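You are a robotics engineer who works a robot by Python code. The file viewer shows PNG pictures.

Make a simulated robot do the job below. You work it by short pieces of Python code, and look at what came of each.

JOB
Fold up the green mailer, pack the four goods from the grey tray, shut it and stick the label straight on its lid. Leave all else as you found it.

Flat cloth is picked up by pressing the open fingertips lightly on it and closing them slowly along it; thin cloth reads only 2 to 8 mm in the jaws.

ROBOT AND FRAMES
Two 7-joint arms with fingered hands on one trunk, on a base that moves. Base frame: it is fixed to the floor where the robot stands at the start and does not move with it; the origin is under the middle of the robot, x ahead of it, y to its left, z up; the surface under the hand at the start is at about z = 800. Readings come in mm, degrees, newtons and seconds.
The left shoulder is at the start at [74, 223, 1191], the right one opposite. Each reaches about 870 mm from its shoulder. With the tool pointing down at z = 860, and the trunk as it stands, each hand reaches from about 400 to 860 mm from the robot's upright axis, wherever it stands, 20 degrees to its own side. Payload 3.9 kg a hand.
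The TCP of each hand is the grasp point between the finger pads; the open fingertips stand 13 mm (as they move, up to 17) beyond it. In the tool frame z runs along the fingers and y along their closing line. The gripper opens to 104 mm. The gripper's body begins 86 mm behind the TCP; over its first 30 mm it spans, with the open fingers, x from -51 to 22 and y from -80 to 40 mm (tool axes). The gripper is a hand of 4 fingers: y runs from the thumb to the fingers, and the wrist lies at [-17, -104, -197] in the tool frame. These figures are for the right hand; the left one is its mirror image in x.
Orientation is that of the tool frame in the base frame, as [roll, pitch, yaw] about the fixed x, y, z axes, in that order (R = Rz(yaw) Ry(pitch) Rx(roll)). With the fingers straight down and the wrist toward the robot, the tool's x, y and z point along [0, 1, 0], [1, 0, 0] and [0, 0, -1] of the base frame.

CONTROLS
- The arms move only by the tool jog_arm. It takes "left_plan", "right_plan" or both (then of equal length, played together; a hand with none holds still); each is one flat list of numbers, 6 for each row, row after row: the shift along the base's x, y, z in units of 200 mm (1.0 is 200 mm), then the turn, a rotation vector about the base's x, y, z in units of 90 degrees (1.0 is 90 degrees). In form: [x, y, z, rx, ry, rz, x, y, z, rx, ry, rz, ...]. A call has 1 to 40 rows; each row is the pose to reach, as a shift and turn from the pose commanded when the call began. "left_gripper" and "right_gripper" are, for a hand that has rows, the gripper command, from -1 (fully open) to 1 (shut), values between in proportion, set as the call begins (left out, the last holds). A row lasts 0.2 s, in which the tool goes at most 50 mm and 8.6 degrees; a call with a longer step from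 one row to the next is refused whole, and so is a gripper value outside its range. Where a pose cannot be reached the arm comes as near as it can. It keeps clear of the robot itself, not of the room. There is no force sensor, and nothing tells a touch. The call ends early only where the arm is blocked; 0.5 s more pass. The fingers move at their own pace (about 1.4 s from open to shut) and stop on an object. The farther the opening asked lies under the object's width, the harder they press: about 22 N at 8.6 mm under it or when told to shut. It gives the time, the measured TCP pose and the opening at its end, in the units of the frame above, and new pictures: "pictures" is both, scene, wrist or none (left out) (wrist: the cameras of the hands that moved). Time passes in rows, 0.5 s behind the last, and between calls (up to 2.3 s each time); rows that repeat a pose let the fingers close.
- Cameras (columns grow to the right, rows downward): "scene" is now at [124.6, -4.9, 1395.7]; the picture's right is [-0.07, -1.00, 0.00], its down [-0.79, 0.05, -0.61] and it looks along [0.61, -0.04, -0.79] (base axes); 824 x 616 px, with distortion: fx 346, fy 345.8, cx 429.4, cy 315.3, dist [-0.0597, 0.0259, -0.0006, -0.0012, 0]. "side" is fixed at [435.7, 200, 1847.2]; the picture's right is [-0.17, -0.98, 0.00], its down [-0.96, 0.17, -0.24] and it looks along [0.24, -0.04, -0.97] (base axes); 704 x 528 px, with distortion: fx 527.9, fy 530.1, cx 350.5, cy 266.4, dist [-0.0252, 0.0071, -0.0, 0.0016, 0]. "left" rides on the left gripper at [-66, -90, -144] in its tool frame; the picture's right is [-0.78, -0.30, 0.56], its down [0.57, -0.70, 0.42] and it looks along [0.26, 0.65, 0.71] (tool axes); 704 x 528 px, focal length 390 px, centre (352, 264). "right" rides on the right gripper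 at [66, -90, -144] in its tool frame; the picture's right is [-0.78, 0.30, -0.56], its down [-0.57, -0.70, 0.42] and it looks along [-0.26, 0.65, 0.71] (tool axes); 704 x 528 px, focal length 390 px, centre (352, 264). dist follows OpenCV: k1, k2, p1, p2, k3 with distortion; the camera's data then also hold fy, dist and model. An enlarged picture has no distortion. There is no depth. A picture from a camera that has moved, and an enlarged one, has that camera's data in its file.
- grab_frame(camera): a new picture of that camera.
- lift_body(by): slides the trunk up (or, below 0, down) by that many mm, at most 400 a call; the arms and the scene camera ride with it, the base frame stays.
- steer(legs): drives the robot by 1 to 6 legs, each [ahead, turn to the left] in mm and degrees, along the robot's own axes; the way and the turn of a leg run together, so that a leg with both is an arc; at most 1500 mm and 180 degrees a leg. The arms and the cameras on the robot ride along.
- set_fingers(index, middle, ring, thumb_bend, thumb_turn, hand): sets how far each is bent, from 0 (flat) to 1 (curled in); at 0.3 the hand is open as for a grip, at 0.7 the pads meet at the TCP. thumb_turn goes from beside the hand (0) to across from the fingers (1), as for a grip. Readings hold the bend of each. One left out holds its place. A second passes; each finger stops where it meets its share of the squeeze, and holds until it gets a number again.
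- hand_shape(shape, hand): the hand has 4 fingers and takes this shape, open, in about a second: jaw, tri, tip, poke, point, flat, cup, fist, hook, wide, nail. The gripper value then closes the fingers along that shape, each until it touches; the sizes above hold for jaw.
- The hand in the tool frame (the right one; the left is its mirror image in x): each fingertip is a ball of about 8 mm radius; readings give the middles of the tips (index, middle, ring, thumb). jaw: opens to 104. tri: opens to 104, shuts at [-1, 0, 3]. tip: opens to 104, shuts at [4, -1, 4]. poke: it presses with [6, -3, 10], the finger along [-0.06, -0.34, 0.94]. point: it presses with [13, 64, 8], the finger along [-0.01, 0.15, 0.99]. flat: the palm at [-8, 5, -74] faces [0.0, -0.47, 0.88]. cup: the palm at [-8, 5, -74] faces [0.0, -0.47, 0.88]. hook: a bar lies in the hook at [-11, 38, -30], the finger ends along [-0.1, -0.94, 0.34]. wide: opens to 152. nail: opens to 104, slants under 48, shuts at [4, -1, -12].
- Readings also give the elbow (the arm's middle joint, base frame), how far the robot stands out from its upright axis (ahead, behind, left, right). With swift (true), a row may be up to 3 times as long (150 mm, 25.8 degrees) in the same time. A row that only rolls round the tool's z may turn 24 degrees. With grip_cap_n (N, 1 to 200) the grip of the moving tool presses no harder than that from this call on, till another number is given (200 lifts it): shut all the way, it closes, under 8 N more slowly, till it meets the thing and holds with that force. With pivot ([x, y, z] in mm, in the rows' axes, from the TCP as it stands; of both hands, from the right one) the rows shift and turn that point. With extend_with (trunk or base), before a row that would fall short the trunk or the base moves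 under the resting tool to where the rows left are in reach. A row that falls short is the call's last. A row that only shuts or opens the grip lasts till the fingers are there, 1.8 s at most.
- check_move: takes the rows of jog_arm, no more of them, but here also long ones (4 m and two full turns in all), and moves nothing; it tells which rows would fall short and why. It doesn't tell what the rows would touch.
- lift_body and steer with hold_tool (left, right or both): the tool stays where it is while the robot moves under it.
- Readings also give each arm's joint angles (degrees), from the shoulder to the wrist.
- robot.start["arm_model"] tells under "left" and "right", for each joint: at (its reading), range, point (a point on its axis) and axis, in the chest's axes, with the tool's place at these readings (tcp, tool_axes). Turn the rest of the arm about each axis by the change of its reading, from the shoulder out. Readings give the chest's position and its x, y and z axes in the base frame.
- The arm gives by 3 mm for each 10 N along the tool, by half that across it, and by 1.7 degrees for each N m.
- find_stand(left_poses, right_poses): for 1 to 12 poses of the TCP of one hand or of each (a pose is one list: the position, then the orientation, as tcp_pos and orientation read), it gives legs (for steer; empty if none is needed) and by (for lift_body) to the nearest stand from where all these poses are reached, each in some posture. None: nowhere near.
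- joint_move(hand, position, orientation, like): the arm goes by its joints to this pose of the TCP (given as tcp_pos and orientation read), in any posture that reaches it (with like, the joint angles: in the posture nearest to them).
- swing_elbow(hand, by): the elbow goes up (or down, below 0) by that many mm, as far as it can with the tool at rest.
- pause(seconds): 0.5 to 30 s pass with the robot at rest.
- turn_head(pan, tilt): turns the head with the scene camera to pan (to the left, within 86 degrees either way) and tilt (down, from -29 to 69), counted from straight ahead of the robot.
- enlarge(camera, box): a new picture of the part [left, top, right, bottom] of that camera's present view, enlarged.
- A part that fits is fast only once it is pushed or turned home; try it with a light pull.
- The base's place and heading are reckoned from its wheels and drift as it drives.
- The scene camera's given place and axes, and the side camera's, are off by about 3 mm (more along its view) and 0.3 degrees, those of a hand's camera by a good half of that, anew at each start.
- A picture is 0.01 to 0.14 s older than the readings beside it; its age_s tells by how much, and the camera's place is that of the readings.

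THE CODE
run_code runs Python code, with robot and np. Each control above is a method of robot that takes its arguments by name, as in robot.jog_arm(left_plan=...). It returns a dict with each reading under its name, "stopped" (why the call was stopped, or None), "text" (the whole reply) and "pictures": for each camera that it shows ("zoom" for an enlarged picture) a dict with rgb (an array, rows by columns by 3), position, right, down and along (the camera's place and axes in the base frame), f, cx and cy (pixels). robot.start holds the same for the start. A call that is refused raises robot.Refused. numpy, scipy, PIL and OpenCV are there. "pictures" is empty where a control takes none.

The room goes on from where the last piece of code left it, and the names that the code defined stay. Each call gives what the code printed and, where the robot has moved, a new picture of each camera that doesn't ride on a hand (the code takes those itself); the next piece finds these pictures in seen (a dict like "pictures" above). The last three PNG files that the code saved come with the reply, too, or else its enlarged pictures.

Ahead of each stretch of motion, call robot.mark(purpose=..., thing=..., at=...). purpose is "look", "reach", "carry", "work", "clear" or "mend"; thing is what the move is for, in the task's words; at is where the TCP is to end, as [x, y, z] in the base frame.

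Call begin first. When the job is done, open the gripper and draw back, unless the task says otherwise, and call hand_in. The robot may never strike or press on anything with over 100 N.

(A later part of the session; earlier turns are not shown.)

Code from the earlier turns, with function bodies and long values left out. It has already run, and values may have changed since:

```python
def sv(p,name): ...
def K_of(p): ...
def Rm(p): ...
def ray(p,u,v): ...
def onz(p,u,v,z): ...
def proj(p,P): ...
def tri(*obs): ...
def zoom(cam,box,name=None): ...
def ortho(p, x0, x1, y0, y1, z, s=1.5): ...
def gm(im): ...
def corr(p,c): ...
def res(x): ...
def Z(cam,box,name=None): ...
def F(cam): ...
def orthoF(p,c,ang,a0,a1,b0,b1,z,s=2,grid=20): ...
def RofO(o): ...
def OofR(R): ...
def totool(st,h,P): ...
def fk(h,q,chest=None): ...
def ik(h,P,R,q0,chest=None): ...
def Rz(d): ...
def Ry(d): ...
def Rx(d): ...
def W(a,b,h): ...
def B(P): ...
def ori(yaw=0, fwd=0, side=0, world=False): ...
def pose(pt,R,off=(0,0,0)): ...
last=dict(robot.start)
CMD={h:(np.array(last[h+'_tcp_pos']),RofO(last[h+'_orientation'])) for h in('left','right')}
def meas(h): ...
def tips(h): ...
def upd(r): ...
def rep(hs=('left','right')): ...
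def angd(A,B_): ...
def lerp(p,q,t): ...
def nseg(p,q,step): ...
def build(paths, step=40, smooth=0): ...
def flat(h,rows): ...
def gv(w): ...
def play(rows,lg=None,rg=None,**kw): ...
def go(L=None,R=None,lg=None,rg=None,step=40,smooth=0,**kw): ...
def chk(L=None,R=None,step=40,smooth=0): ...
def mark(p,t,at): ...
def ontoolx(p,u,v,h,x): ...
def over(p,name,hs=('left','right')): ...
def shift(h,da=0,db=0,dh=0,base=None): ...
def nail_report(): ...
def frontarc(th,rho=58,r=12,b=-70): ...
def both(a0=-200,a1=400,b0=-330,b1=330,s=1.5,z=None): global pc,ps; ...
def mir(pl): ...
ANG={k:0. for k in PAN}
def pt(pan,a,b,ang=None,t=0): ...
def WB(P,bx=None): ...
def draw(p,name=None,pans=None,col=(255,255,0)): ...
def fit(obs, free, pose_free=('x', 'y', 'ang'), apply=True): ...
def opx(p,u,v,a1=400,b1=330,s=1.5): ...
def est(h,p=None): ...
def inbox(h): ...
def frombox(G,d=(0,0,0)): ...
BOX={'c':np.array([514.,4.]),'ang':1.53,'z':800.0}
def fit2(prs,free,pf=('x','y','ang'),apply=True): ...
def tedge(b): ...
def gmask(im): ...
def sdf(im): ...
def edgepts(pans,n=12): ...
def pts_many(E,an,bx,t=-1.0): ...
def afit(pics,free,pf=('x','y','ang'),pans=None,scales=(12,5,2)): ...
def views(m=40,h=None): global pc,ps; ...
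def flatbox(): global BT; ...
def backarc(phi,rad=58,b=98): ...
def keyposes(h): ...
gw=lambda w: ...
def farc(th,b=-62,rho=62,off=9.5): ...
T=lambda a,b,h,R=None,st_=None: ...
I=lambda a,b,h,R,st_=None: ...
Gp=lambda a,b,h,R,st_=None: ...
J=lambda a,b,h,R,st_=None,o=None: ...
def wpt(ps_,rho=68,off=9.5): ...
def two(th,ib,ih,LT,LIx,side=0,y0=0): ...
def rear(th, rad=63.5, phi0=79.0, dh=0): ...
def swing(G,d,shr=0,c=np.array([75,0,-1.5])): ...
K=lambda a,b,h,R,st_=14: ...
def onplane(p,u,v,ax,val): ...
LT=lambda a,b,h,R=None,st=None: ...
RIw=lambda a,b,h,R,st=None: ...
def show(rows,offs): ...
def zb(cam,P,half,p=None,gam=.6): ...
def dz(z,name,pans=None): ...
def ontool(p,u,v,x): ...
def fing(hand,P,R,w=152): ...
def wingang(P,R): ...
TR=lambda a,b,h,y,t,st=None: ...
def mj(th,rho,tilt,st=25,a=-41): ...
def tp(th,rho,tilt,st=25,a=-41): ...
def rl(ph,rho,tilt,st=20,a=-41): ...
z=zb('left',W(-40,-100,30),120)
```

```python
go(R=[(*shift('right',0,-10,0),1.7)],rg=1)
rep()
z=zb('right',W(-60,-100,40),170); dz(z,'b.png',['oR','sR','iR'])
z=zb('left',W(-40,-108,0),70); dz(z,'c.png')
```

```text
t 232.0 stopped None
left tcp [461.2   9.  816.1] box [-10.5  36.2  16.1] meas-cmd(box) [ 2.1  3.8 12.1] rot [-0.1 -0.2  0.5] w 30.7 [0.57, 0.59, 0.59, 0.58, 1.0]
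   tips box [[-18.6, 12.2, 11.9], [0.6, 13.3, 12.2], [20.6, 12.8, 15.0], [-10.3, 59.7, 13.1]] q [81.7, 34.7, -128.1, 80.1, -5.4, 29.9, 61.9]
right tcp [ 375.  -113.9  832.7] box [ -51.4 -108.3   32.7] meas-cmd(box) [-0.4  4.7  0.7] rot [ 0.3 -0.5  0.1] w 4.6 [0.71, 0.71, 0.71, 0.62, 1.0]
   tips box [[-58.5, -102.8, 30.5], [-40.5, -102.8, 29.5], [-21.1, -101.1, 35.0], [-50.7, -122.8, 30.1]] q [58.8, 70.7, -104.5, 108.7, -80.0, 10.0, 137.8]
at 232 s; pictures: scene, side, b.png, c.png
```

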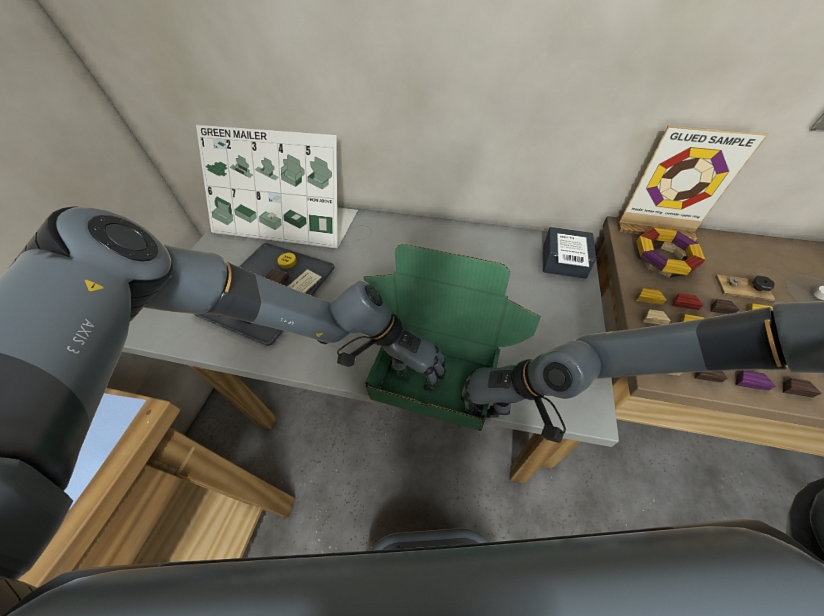

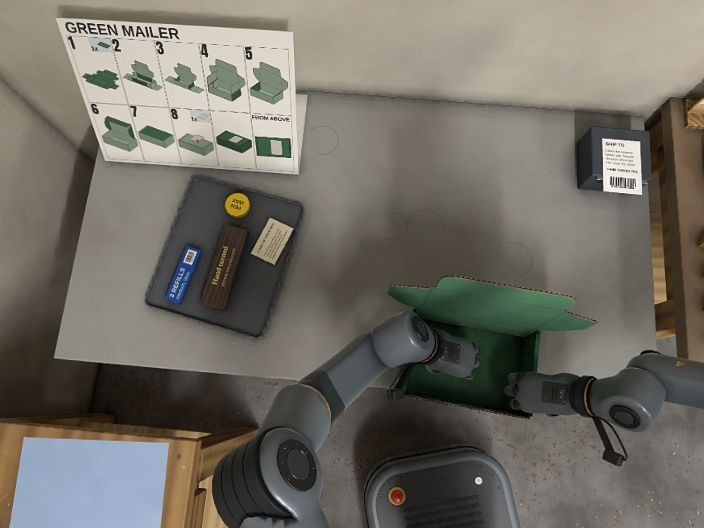

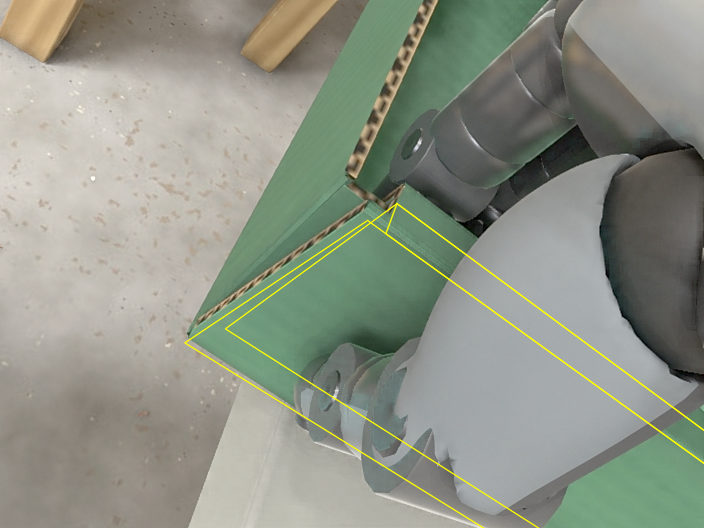

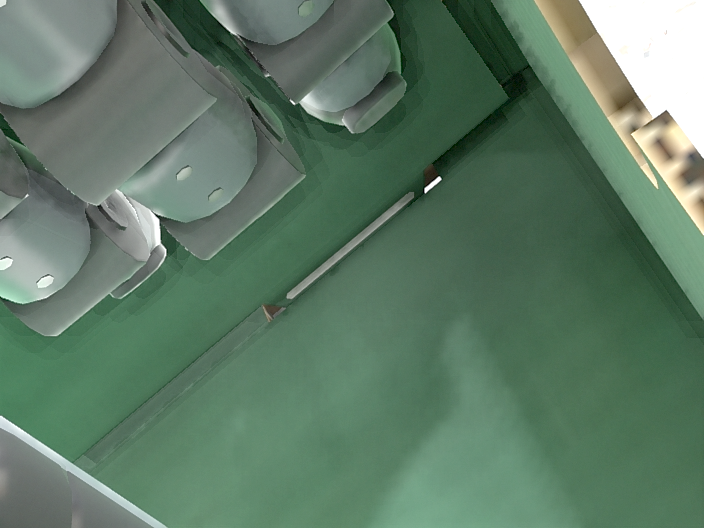

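```python
zA=z
go(R=[(*shift('right',0,0,-9),3)],rg=1)
rep()
z=zb('right',W(-60,-112,70),70); dz(z,'b.png',['oR','sR','iR'])
z=zb('left',W(-40,-108,0),70); dz(z,'c.png')
```

```text
t 233.1 stopped None
left tcp [460.9   8.6 816.2] box [-10.6  35.7  16.2] meas-cmd(box) [ 2.   3.3 12.2] rot [-0.3 -0.3  0.5] w 30.4 [0.58, 0.59, 0.59, 0.58, 1.0]
   tips box [[-20.2, 12.1, 13.0], [0.5, 12.8, 12.5], [20.4, 12.3, 15.3], [-10.4, 60.7, 13.3]] q [81.5, 34.7, -127.9, 79.8, -5.3, 30.0, 61.6]
right tcp [ 375.3 -113.1  831.3] box [ -51.3 -107.4   31.3] meas-cmd(box) [-0.3  5.6  8.3] rot [ 0.5 -0.8 -0.1] w 5.7 [0.71, 0.71, 0.71, 0.62, 1.0]
   tips box [[-58.4, -101.9, 29.1], [-40.8, -101.7, 29.3], [-21.1, -100.4, 33.7], [-52.3, -122.2, 30.5]] q [57.8, 70.5, -103.7, 108.1, -79.0, 10.0, 136.3]
at 233 s; pictures: scene, side, b.png, c.png
```

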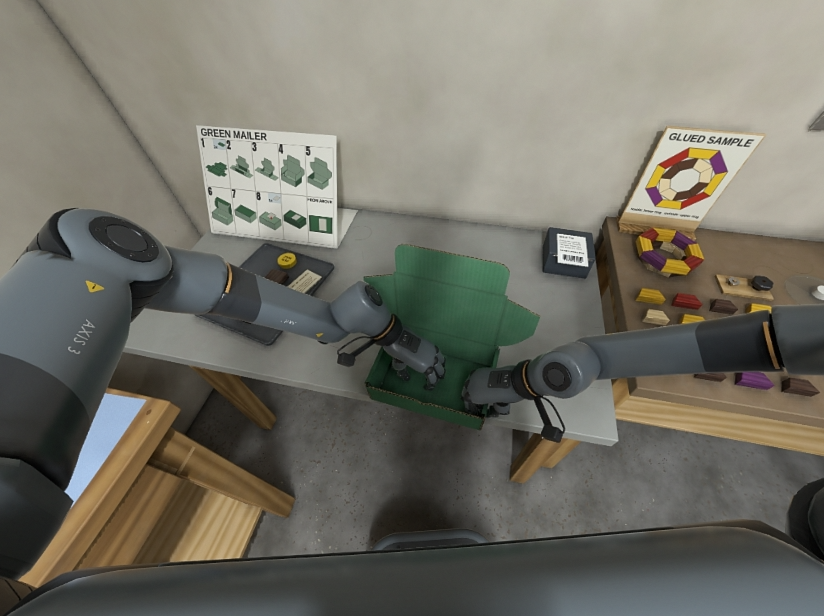

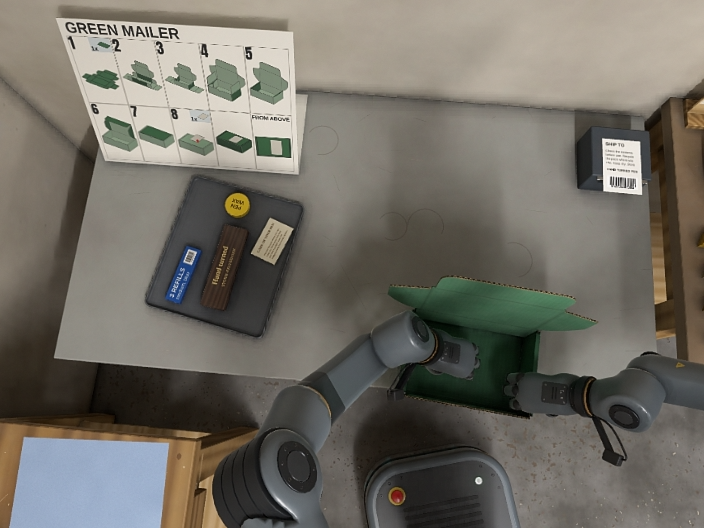

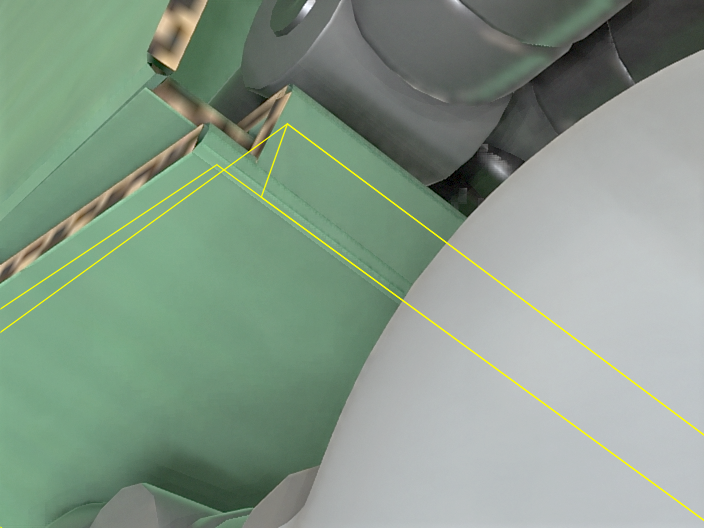

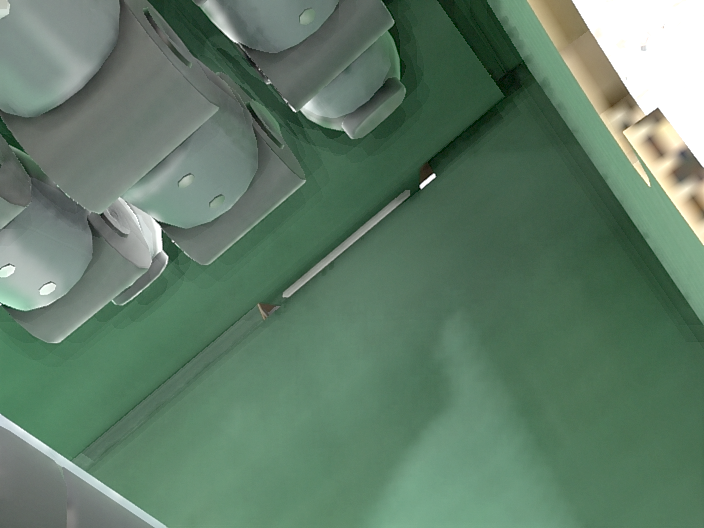

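```python
zB=z
mark('work','right inner wall of the green mailer',shift('right',0,2,8)[0])
go(R=[shift('right',0,2,8)],rg=gw(36))
go(R=[CMD['right']]) if last['right_grip_width']<30 else None
rep()
z=zb('right',W(-60,-112,70),70); dz(z,'b.png',['oR','sR','iR'])
z=zb('left',W(-40,-108,0),70); dz(z,'c.png')
```

```text
t 234.6 stopped None
left tcp [459.9   7.2 814.6] box [-11.1  34.   14.6] meas-cmd(box) [ 1.5  1.7 10.6] rot [-0.1 -0.1  0.4] w 31.4 [0.58, 0.59, 0.59, 0.57, 1.0]
   tips box [[-20.7, 10.5, 11.4], [-0.1, 11.2, 10.8], [19.9, 10.6, 13.5], [-10.9, 59.0, 11.8]] q [81.6, 34.7, -128.0, 80.0, -5.4, 30.1, 61.7]
right tcp [ 372.9 -116.7  832.4] box [ -52.4 -111.6   32.4] meas-cmd(box) [-1.4 -0.6  1.4] rot [ 0.1 -0.4 -0.1] w 35.2 [0.56, 0.56, 0.57, 0.56, 1.0]
   tips box [[-61.8, -85.8, 28.8], [-41.7, -85.8, 28.2], [-20.5, -86.7, 32.7], [-52.8, -137.7, 29.3]] q [59.1, 70.8, -104.8, 108.7, -80.3, 10.2, 138.2]
at 235 s; pictures: scene, side, b.png, c.png
```

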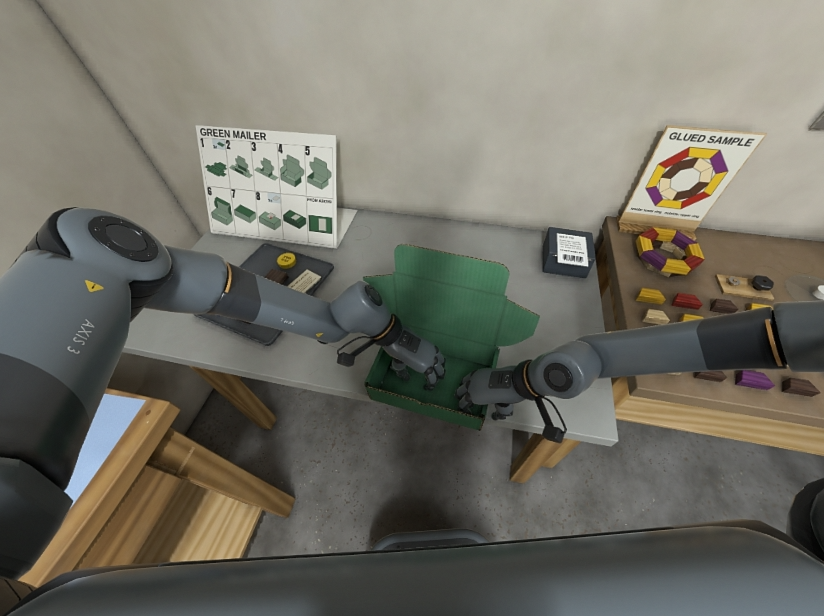

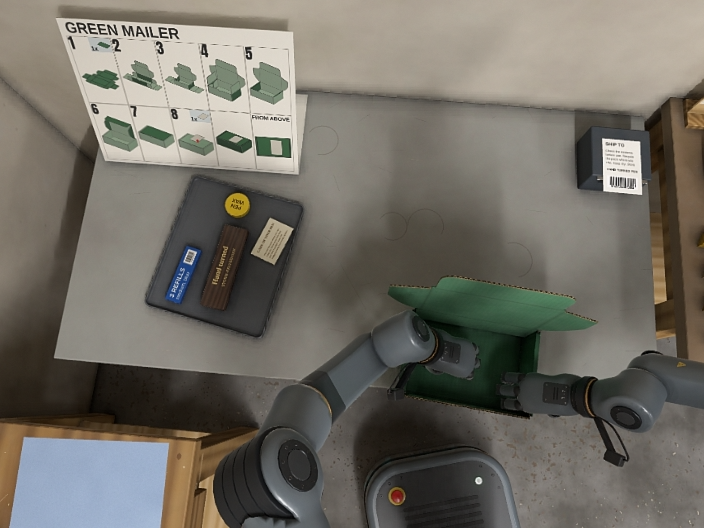

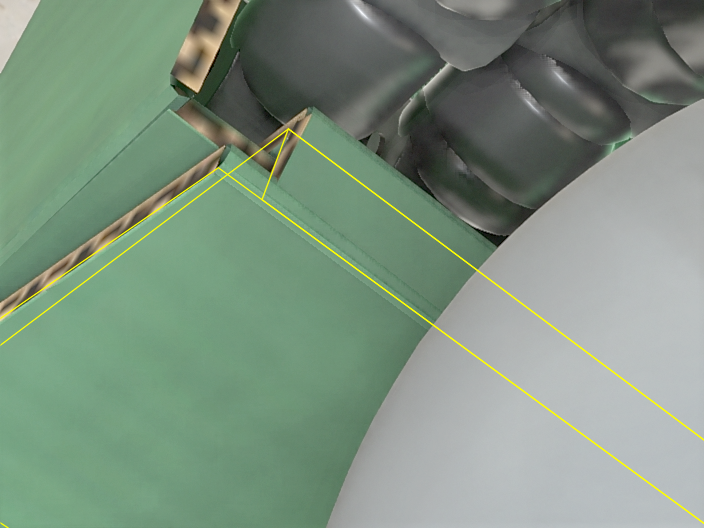

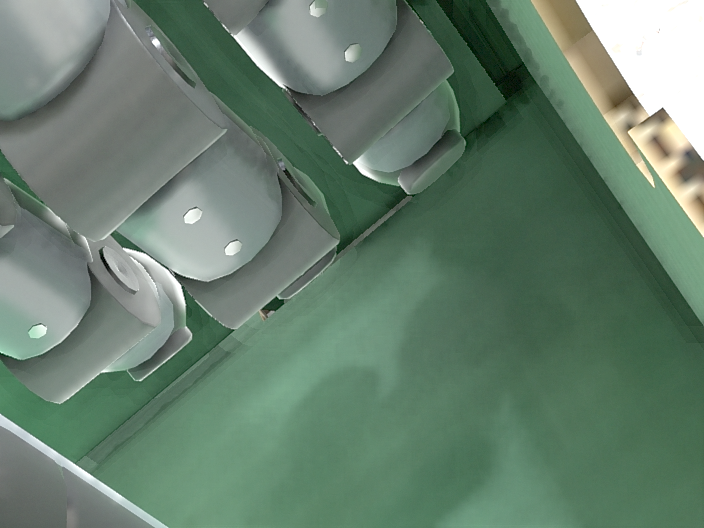

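```python
zC=z
Rp=[TR(-48,-112,70,90,0),TR(-36,-114,98,90,0),TR(-8,-132,101,90,0),TR(-3,-136.5,95,90,0,15)]
mark('work','right inner wall of the green mailer',W(-3,-136.5,90))
go(R=Rp,smooth=1)
rep(('right',))
z0=zb('left',W(-40,-108,0),59); dz(z0,'a.png')
z=zb('right',W(5,-112,76),80); dz(z,'b.png',['oR','sR','iR'])
ps=zb('side',W(10,-110,30),59); dz(ps,'c.png')
```

```text
t 235.9 stopped None
right tcp [ 410.7 -156.6  894.9] box [  -3.6 -136.8   94.9] meas-cmd(box) [-0.6 -0.3 -0.1] rot [ 0.1 -0.3  0.1] w 35.2 [0.56, 0.56, 0.57, 0.56, 1.0]
   tips box [[-13.0, -111.0, 91.3], [7.1, -111.0, 90.6], [28.2, -111.9, 95.2], [-3.9, -162.9, 91.8]] q [56.9, 81.5, -95.0, 111.5, -63.6, 20.7, 121.0]
at 236 s; pictures: scene, side, a.png, b.png, c.png
```

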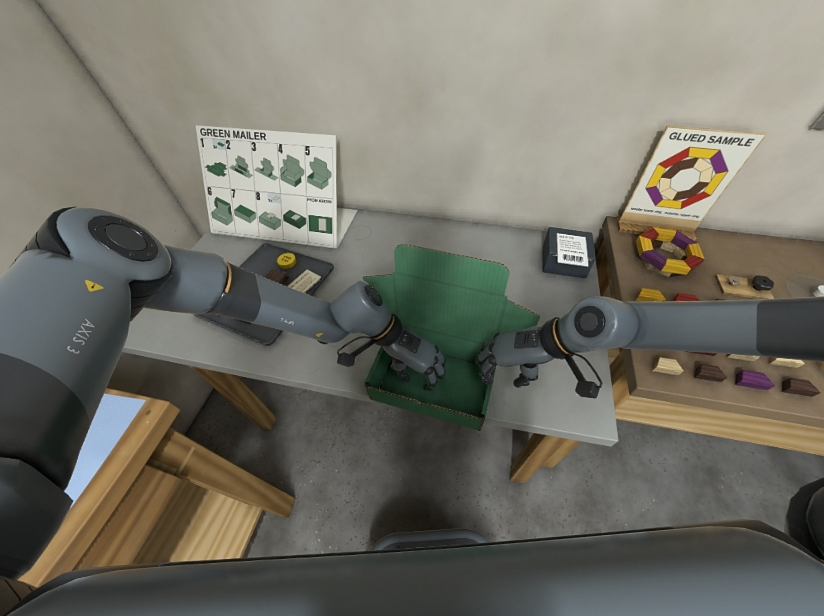

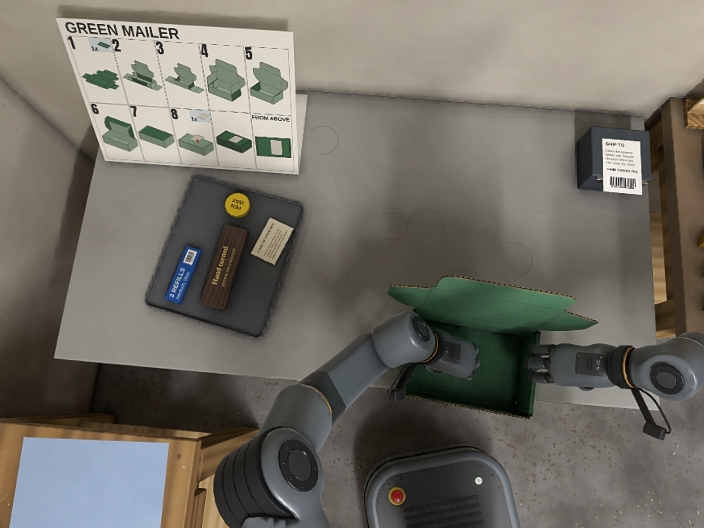

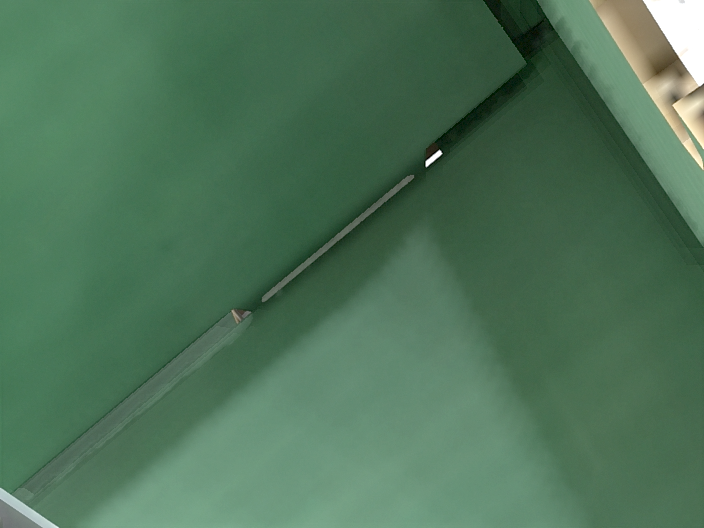

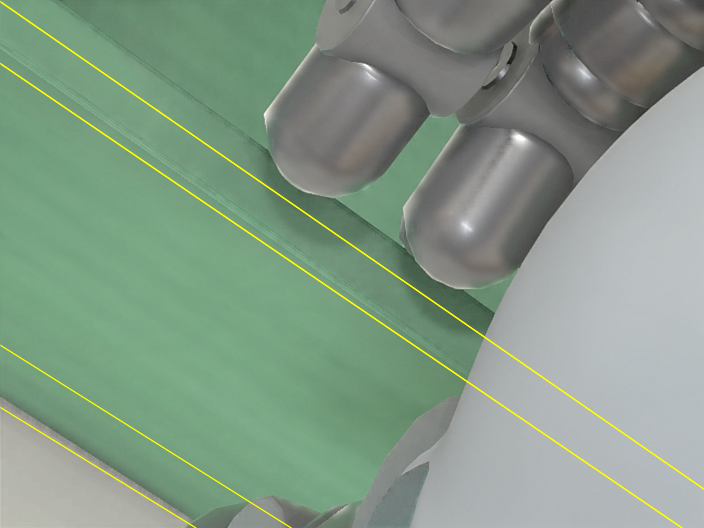

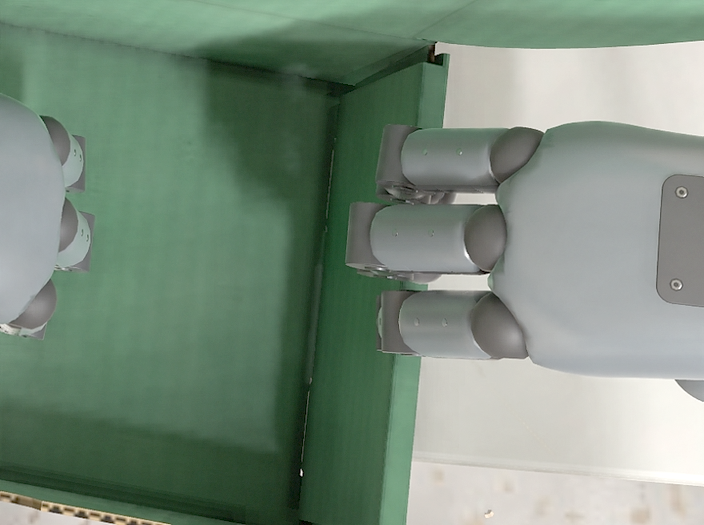

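```python
go(R=[TR(-3,-135.5,88,90,0,8),TR(-3,-135.5,76.5,90,0,4)])
rep()
z1=zb('left',W(-40,-108,0),59); dz(z1,'a.png')
z=zb('right',W(5,-112,76),80); dz(z,'b.png',['oR','sR','iR'])
```

```text
t 237.2 stopped None
left tcp [459.5   8.  815.9] box [-11.7  34.7  15.9] meas-cmd(box) [ 0.9  2.3 11.9] rot [ 0.1 -0.7  0.8] w 29.1 [0.59, 0.59, 0.59, 0.59, 1.0]
   tips box [[-21.3, 13.0, 12.1], [-0.6, 11.9, 12.0], [19.4, 11.4, 14.9], [-11.6, 57.5, 13.8]] q [81.7, 34.6, -128.2, 80.0, -5.5, 29.5, 62.0]
right tcp [ 414.3 -149.8  885.6] box [  -2.4 -129.2   85.6] meas-cmd(box) [0.6 6.3 9.1] rot [ 0.8 -1.2  0.1] w 35.7 [0.56, 0.62, 0.57, 0.56, 1.0]
   tips box [[-11.8, -103.4, 82.4], [9.0, -108.4, 86.1], [29.4, -104.3, 86.6], [-2.7, -155.3, 82.0]] q [55.2, 79.6, -94.4, 110.0, -63.0, 19.1, 119.2]
at 237 s; pictures: scene, side, a.png, b.png
```

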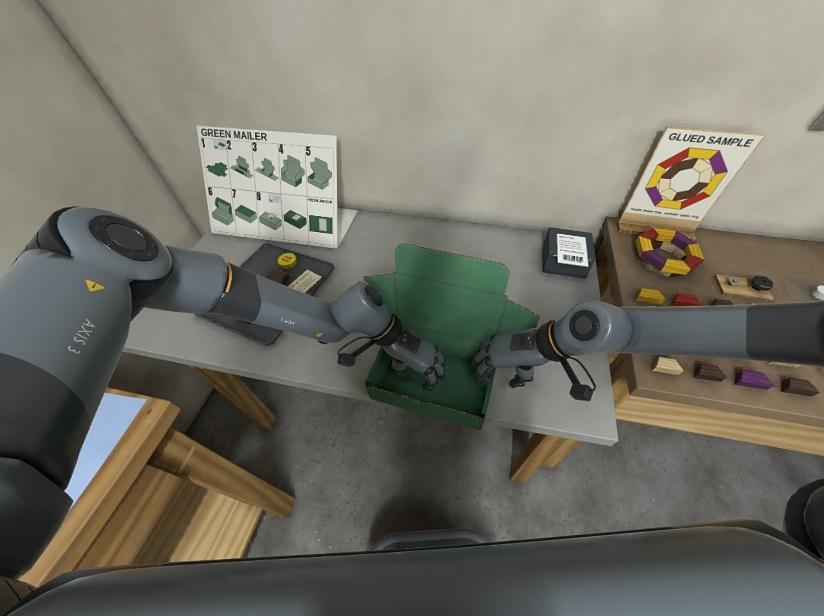

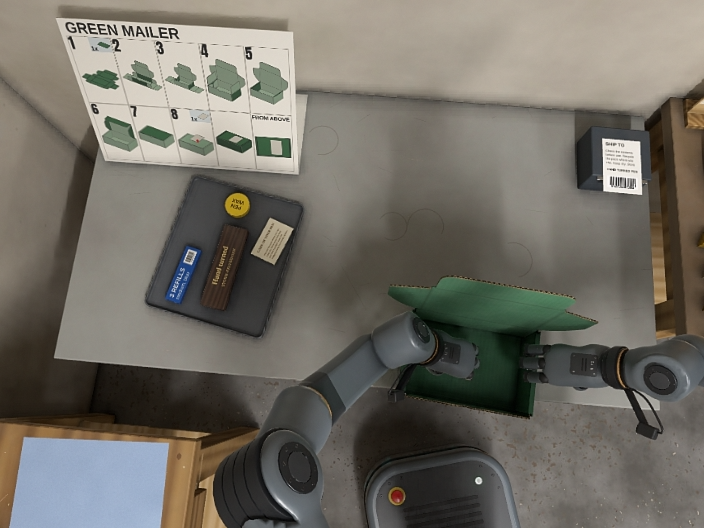

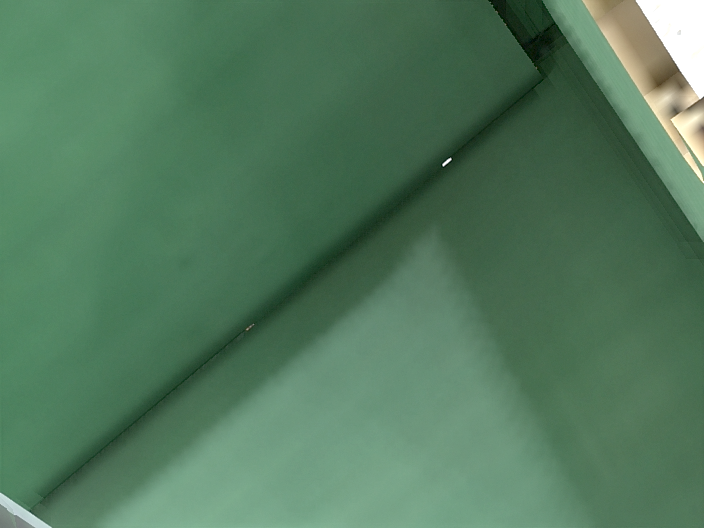

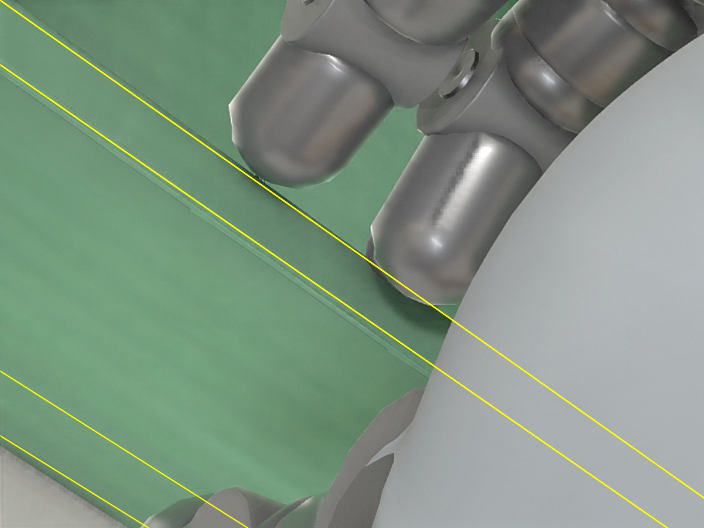

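```python
mark('clear','right inner wall of the green mailer',W(-3,-140,108))
go(R=[TR(-3,-135.5,92,90,0,16),TR(-3,-140,108,90,0,20)])
rep(('right',))
z2=zb('left',W(-40,-108,0),59); dz(z2,'a.png')
pc=zb('scene',W(0,110,20),69); dz(pc,'b.png')
ps=zb('side',W(10,-110,30),59); dz(ps,'c.png')
```

```text
t 239.1 stopped None
right tcp [ 408.6 -158.9  907.4] box [  -4.8 -139.7  107.4] meas-cmd(box) [-1.8  0.3 -0.6] rot [-0.  -0.4 -0.1] w 36.0 [0.56, 0.56, 0.57, 0.56, 1.0]
   tips box [[-14.2, -113.9, 103.8], [5.6, -113.9, 103.5], [27.1, -114.8, 107.7], [-5.2, -165.8, 104.4]] q [57.6, 83.6, -94.5, 113.3, -63.4, 21.8, 121.3]
at 239 s; pictures: scene, side, a.png, b.png, c.png
```

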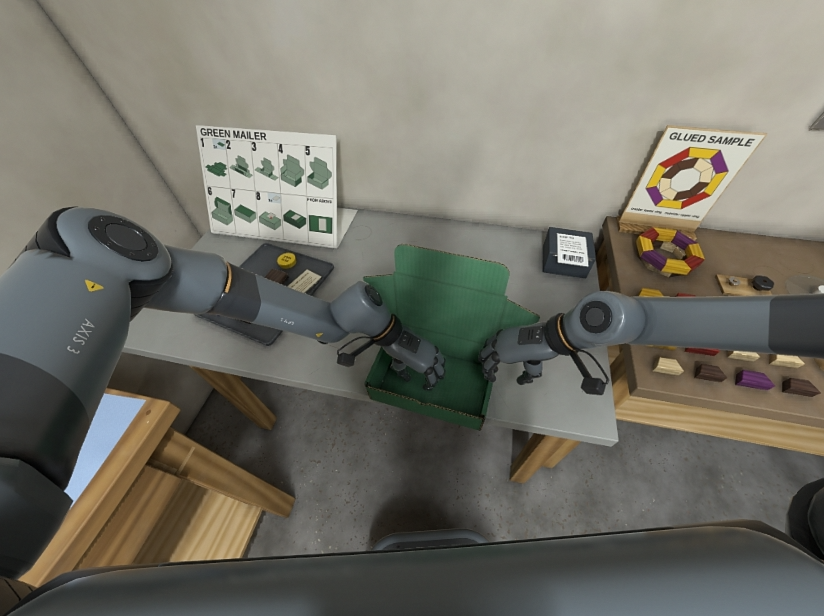

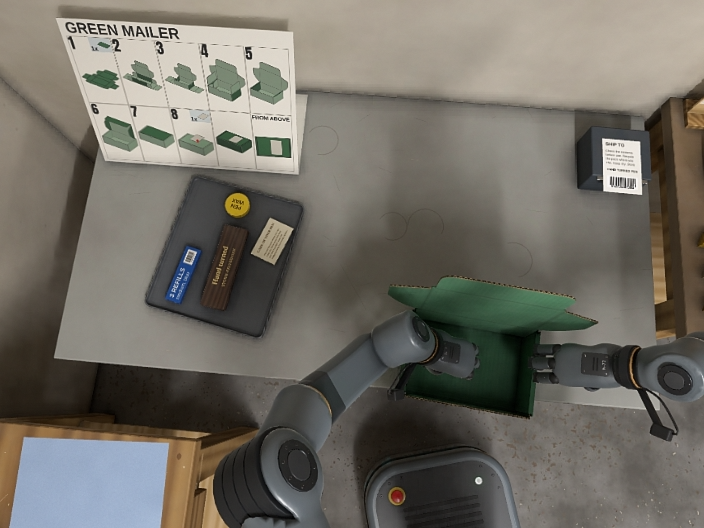

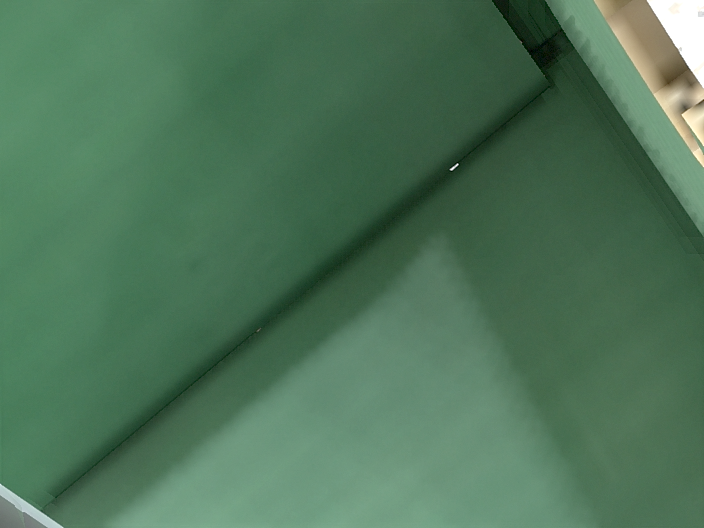

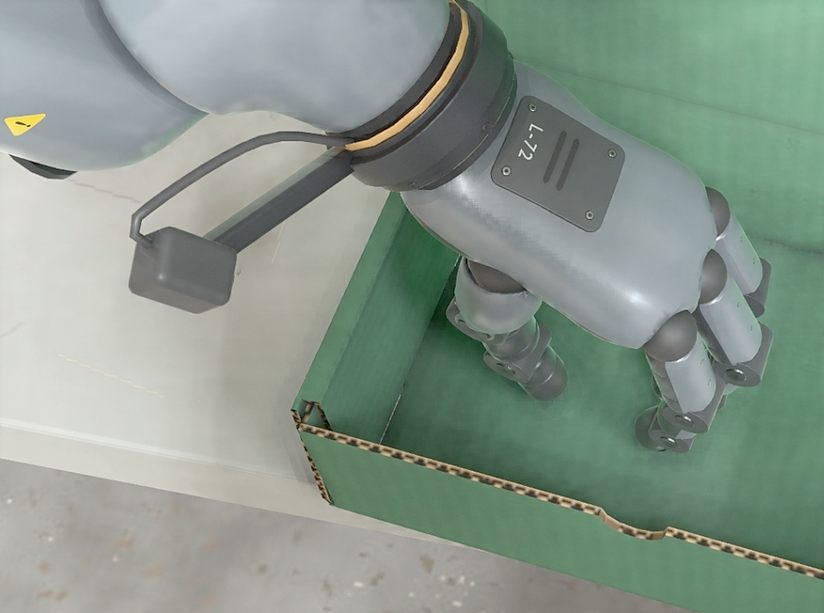

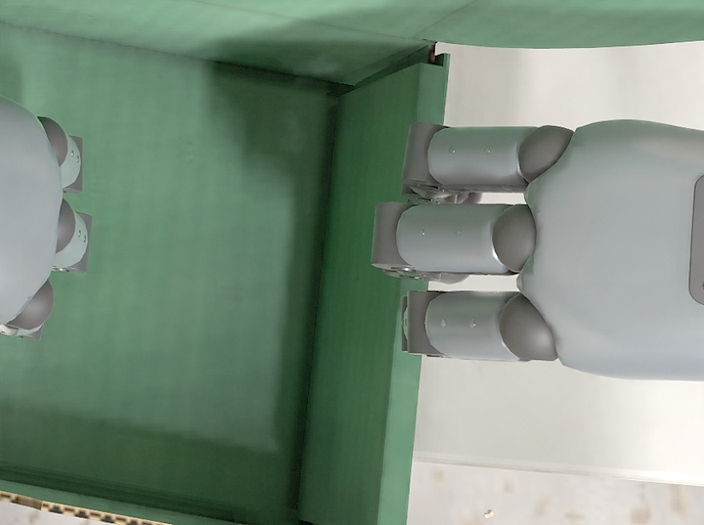

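```python
RI36=np.array([9.3,26,4.])
RW=ori(68,18)
Lp=[shift('left',0,0,8),shift('left',6,0,8),shift('left',24,0,8),shift('left',40,0,8),shift('left',45,0,8),shift('left',45,0,-1)]
Rp=[TR(2,-165,116,86,4),TR(15,-200,124,80,9),pose(W(45,-200,134),ori(74,14),RI36),pose(W(80,-203,138),RW,RI36),pose(W(110,-203,138),RW,RI36),pose(W(130,-203,138),RW,RI36)]
Lp=[(*p,12) for p in Lp]
chk(L=Lp,R=Rp)
mark('carry','green mailer',Lp[-1][0])
go(L=Lp,R=Rp,step=45)
rep()
BOX['c']=W(45,0,0)[:2]
views(80)
afit([ps,pc],['back','lid'],pans=['back','lid','tuck','wL','wR','front'])
draw(ps,'a.png'); draw(pc,'b.png')
```

```text
8 rows: every row is in reach
left fingertips at the last pose, as now bent (base frame): [[484.0, -25.0, 800.0], [502.0, -32.0, 800.0], [521.0, -39.0, 803.0], [507.0, 15.0, 801.0]]
right fingertips at the last pose, as now bent (base frame): [[515.0, -263.0, 938.0], [530.0, -276.0, 938.0], [544.0, -292.0, 942.0], [488.0, -307.0, 923.0]]
t 241.4 stopped None
left tcp [500.4  -8.2 815.6] box [32.2 32.8 15.6] meas-cmd(box) [-0.2  0.5 12.6] rot [ 0.1 -0.   0.9] w 33.6 [0.6, 0.59, 0.59, 0.55, 1.0]
   tips box [[24.1, 10.0, 12.5], [42.8, 11.0, 12.7], [63.4, 9.7, 14.4], [30.1, 58.5, 13.5]] q [80.8, 28.0, -128.0, 67.4, -2.7, 36.9, 62.9]
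right tcp [ 502.  -288.8  933.9] box [ 126.2 -231.6  133.9] meas-cmd(box) [-2.7 -1.   0.1] rot [ 0.  -0.1  0.1] w 36.0 [0.56, 0.56, 0.57, 0.56, 1.0]
   tips box [[127.0, -204.3, 138.5], [145.4, -211.5, 138.1], [165.0, -220.9, 141.4], [116.9, -253.6, 122.9]] q [19.9, 90.2, -60.9, 104.9, -2.8, 20.1, 66.1]
afit [464.9 -29.7] {'ang': -20.3, 'z': 800.0, 'pitch': 0.0, 'roll': 0.0} {'back': 91.8, 'lid': -6.9} inliers 0.84
at 241 s; pictures: scene, side, a.png, b.png
```

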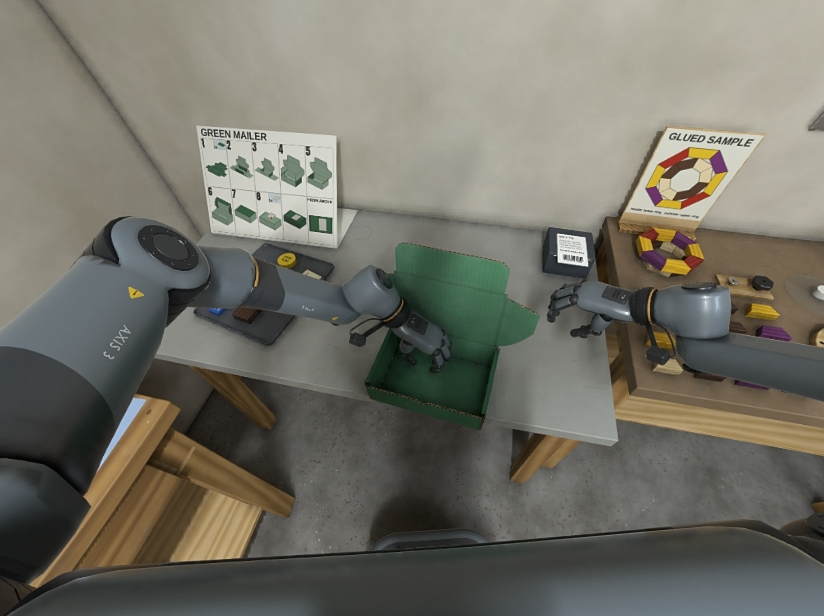

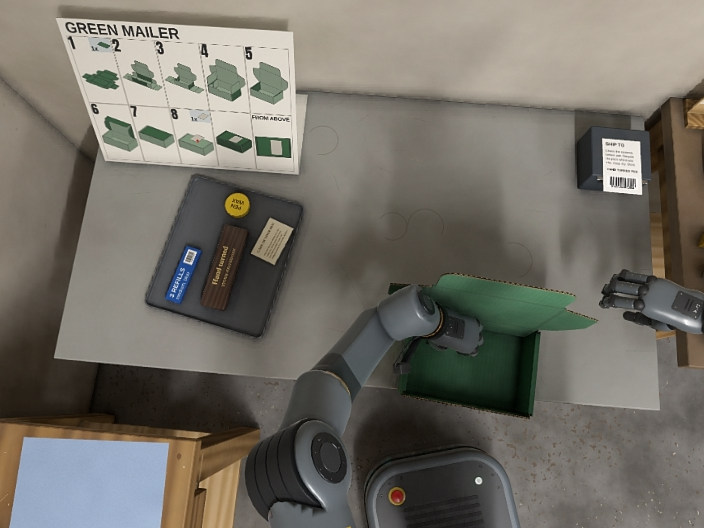

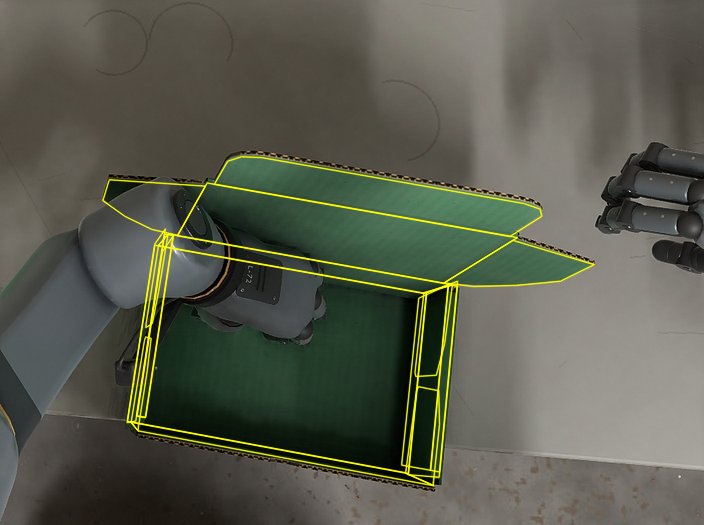

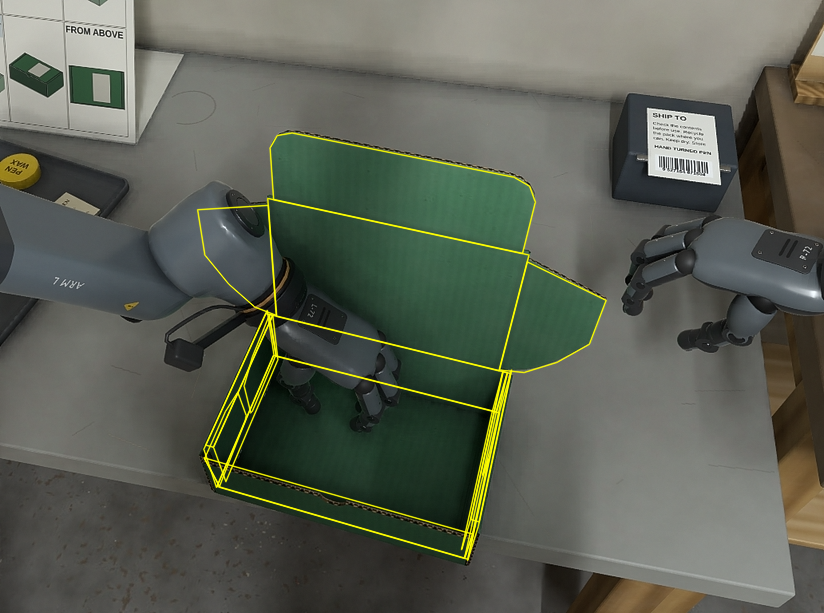

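```python
BOX['c']=np.array([460.5,-28.6]); BOX['ang']=-19.8
Lp=[(*shift('left',4,0,2),12),(*shift('left',42,0,2),10),(*shift('left',42,0,-1),10)]
mark('mend','green mailer',Lp[-1][0])
go(L=Lp)
rep(('left',))
BOX['c']=W(40,0,0)[:2]
ANG.update(back=89,lid=-4,front=86)
views(80)
afit([ps,pc],['lid'],pans=['back','lid','tuck','wL','wR','front'])
draw(ps,'a.png'); draw(pc,'b.png')
```

```text
t 243.1 stopped None
left tcp [538.8 -21.5 816.6] box [71.3 33.2 16.6] meas-cmd(box) [-1.5  1.  14.6] rot [-0.1 -0.1  0.6] w 30.2 [0.58, 0.59, 0.58, 0.58, 1.0]
   tips box [[62.7, 10.0, 12.1], [82.7, 10.7, 12.6], [102.2, 10.3, 16.6], [71.4, 56.2, 14.7]] q [77.6, 20.9, -126.8, 51.1, -2.8, 45.7, 64.5]
afit [499.6 -43.5] {'ang': -19.8, 'z': 800.0, 'pitch': 0.0, 'roll': 0.0} {'lid': -4.6} inliers 0.85
at 243 s; pictures: scene, side, a.png, b.png
```

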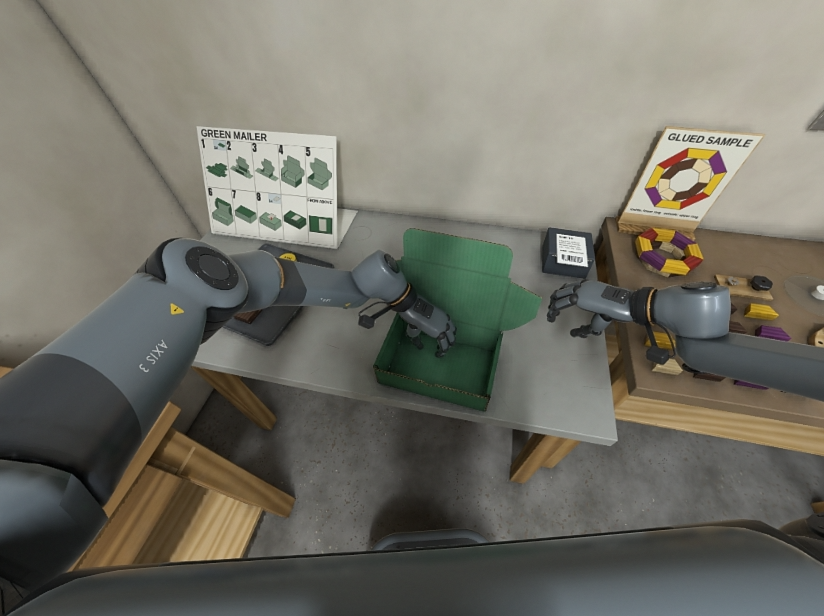

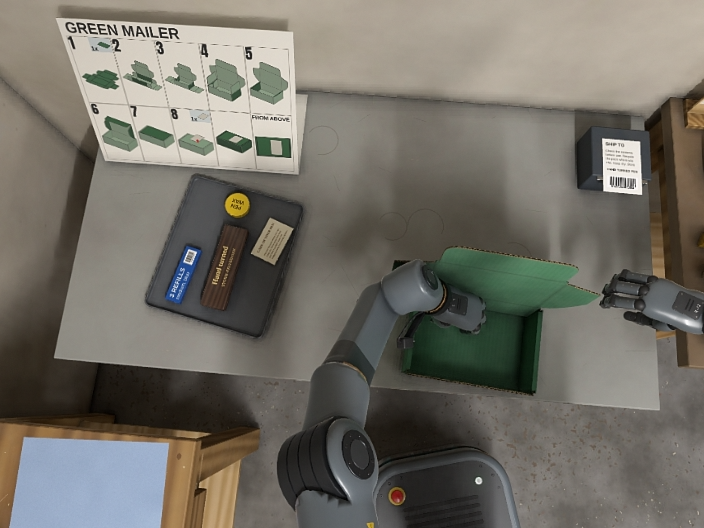

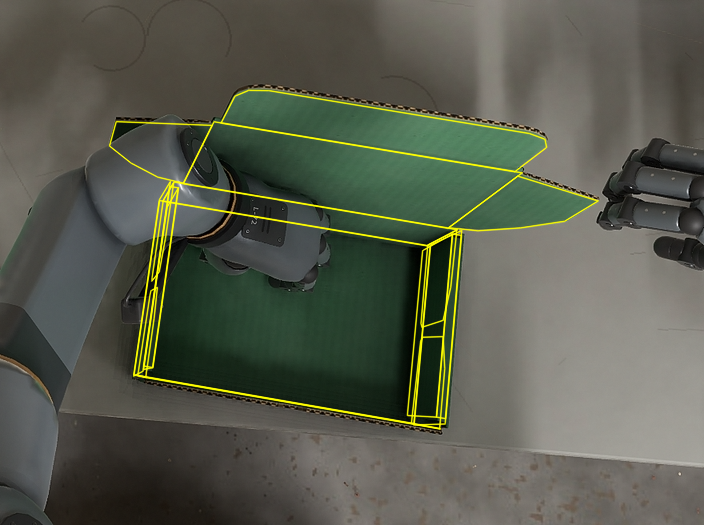

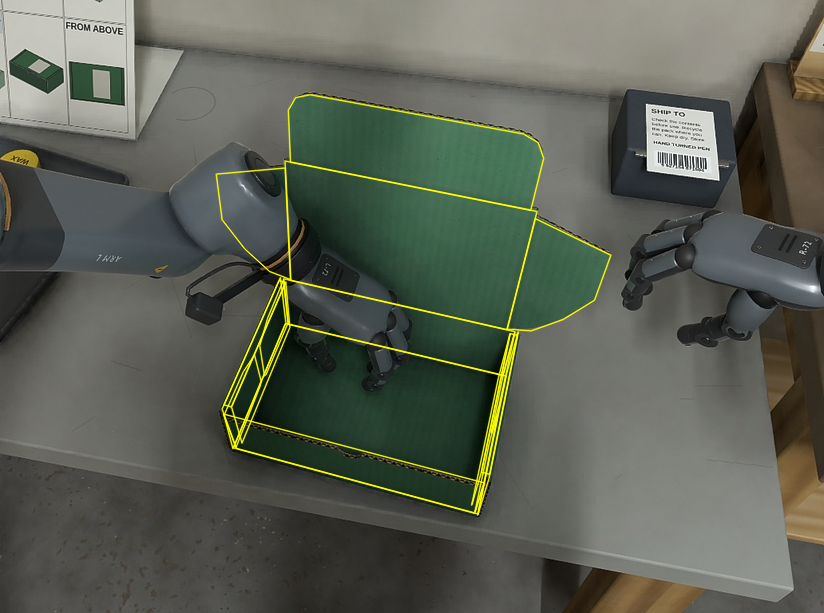

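```python
ANG['front']=83.5
cr=pt('lid',150+65,-106.5); print(cr,B(tips('right'))[0])
def wg(th,rho,sgn=-1,R=None,off=None,h=138,st=14,o=11):
    t=np.radians(th); return pose(W(cr[0]-rho*np.sin(t)+o*np.cos(t),sgn*(106.5+rho*np.cos(t)+o*np.sin(t)),h),RW if R is None else R,RI36 if off is None else off)+(st,)
Rp=[pose(W(101,-190,138),RW,RI36),wg(-8,58),wg(4,57),wg(18,54),wg(33,51),wg(48,49),wg(63,47)]
for p in Rp: print(B(p[0]+p[1]@RI36).round(0))
mark('work','right wing of the lid',Rp[-1][0])
go(R=Rp,step=25,smooth=1)
rep()
ANG['wR']=60
pc=zb('scene',W(40,-100,130),90); dz(pc,'a.png',['base','lid','wR','tuck'])
ps=zb('side',W(40,-100,130),80); dz(ps,'b.png',['base','lid','wR','tuck'])
sv(F('right'),'c.png')
```

```text
[  82.67835695 -106.5         139.67575057] [  85.95439606 -203.1844555   139.52192836]
[ 101. -190.  138.]
[ 102. -162.  138.]
[  90. -164.  138.]
[  76. -161.  138.]
[  64. -155.  138.]
[  54. -147.  138.]
[  46. -138.  138.]
t 245.1 stopped None
left tcp [540.  -23.6 815.7] box [31.3 32.4 15.7] meas-cmd(box) [ 0.3 -0.6 13.7] rot [-0.  -0.7  0.7] w 30.5 [0.59, 0.59, 0.58, 0.58, 1.0]
   tips box [[22.7, 9.3, 11.0], [42.7, 9.9, 11.7], [62.2, 9.5, 15.9], [31.2, 55.9, 12.1]] q [77.8, 21.2, -126.6, 51.9, -3.1, 44.8, 64.3]
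right tcp [ 482.8 -213.8  933.9] box [  41.9 -165.9  133.9] meas-cmd(box) [-3.1 -0.7  0.1] rot [ 0.3 -0.1  0. ] w 36.0 [0.56, 0.56, 0.57, 0.56, 1.0]
   tips box [[42.5, -138.6, 138.6], [61.0, -145.7, 138.2], [80.7, -154.9, 141.4], [32.8, -188.0, 122.9]] q [21.0, 87.4, -62.6, 114.6, -7.4, 7.7, 69.8]
at 245 s; pictures: scene, side, a.png, b.png, c.png
```

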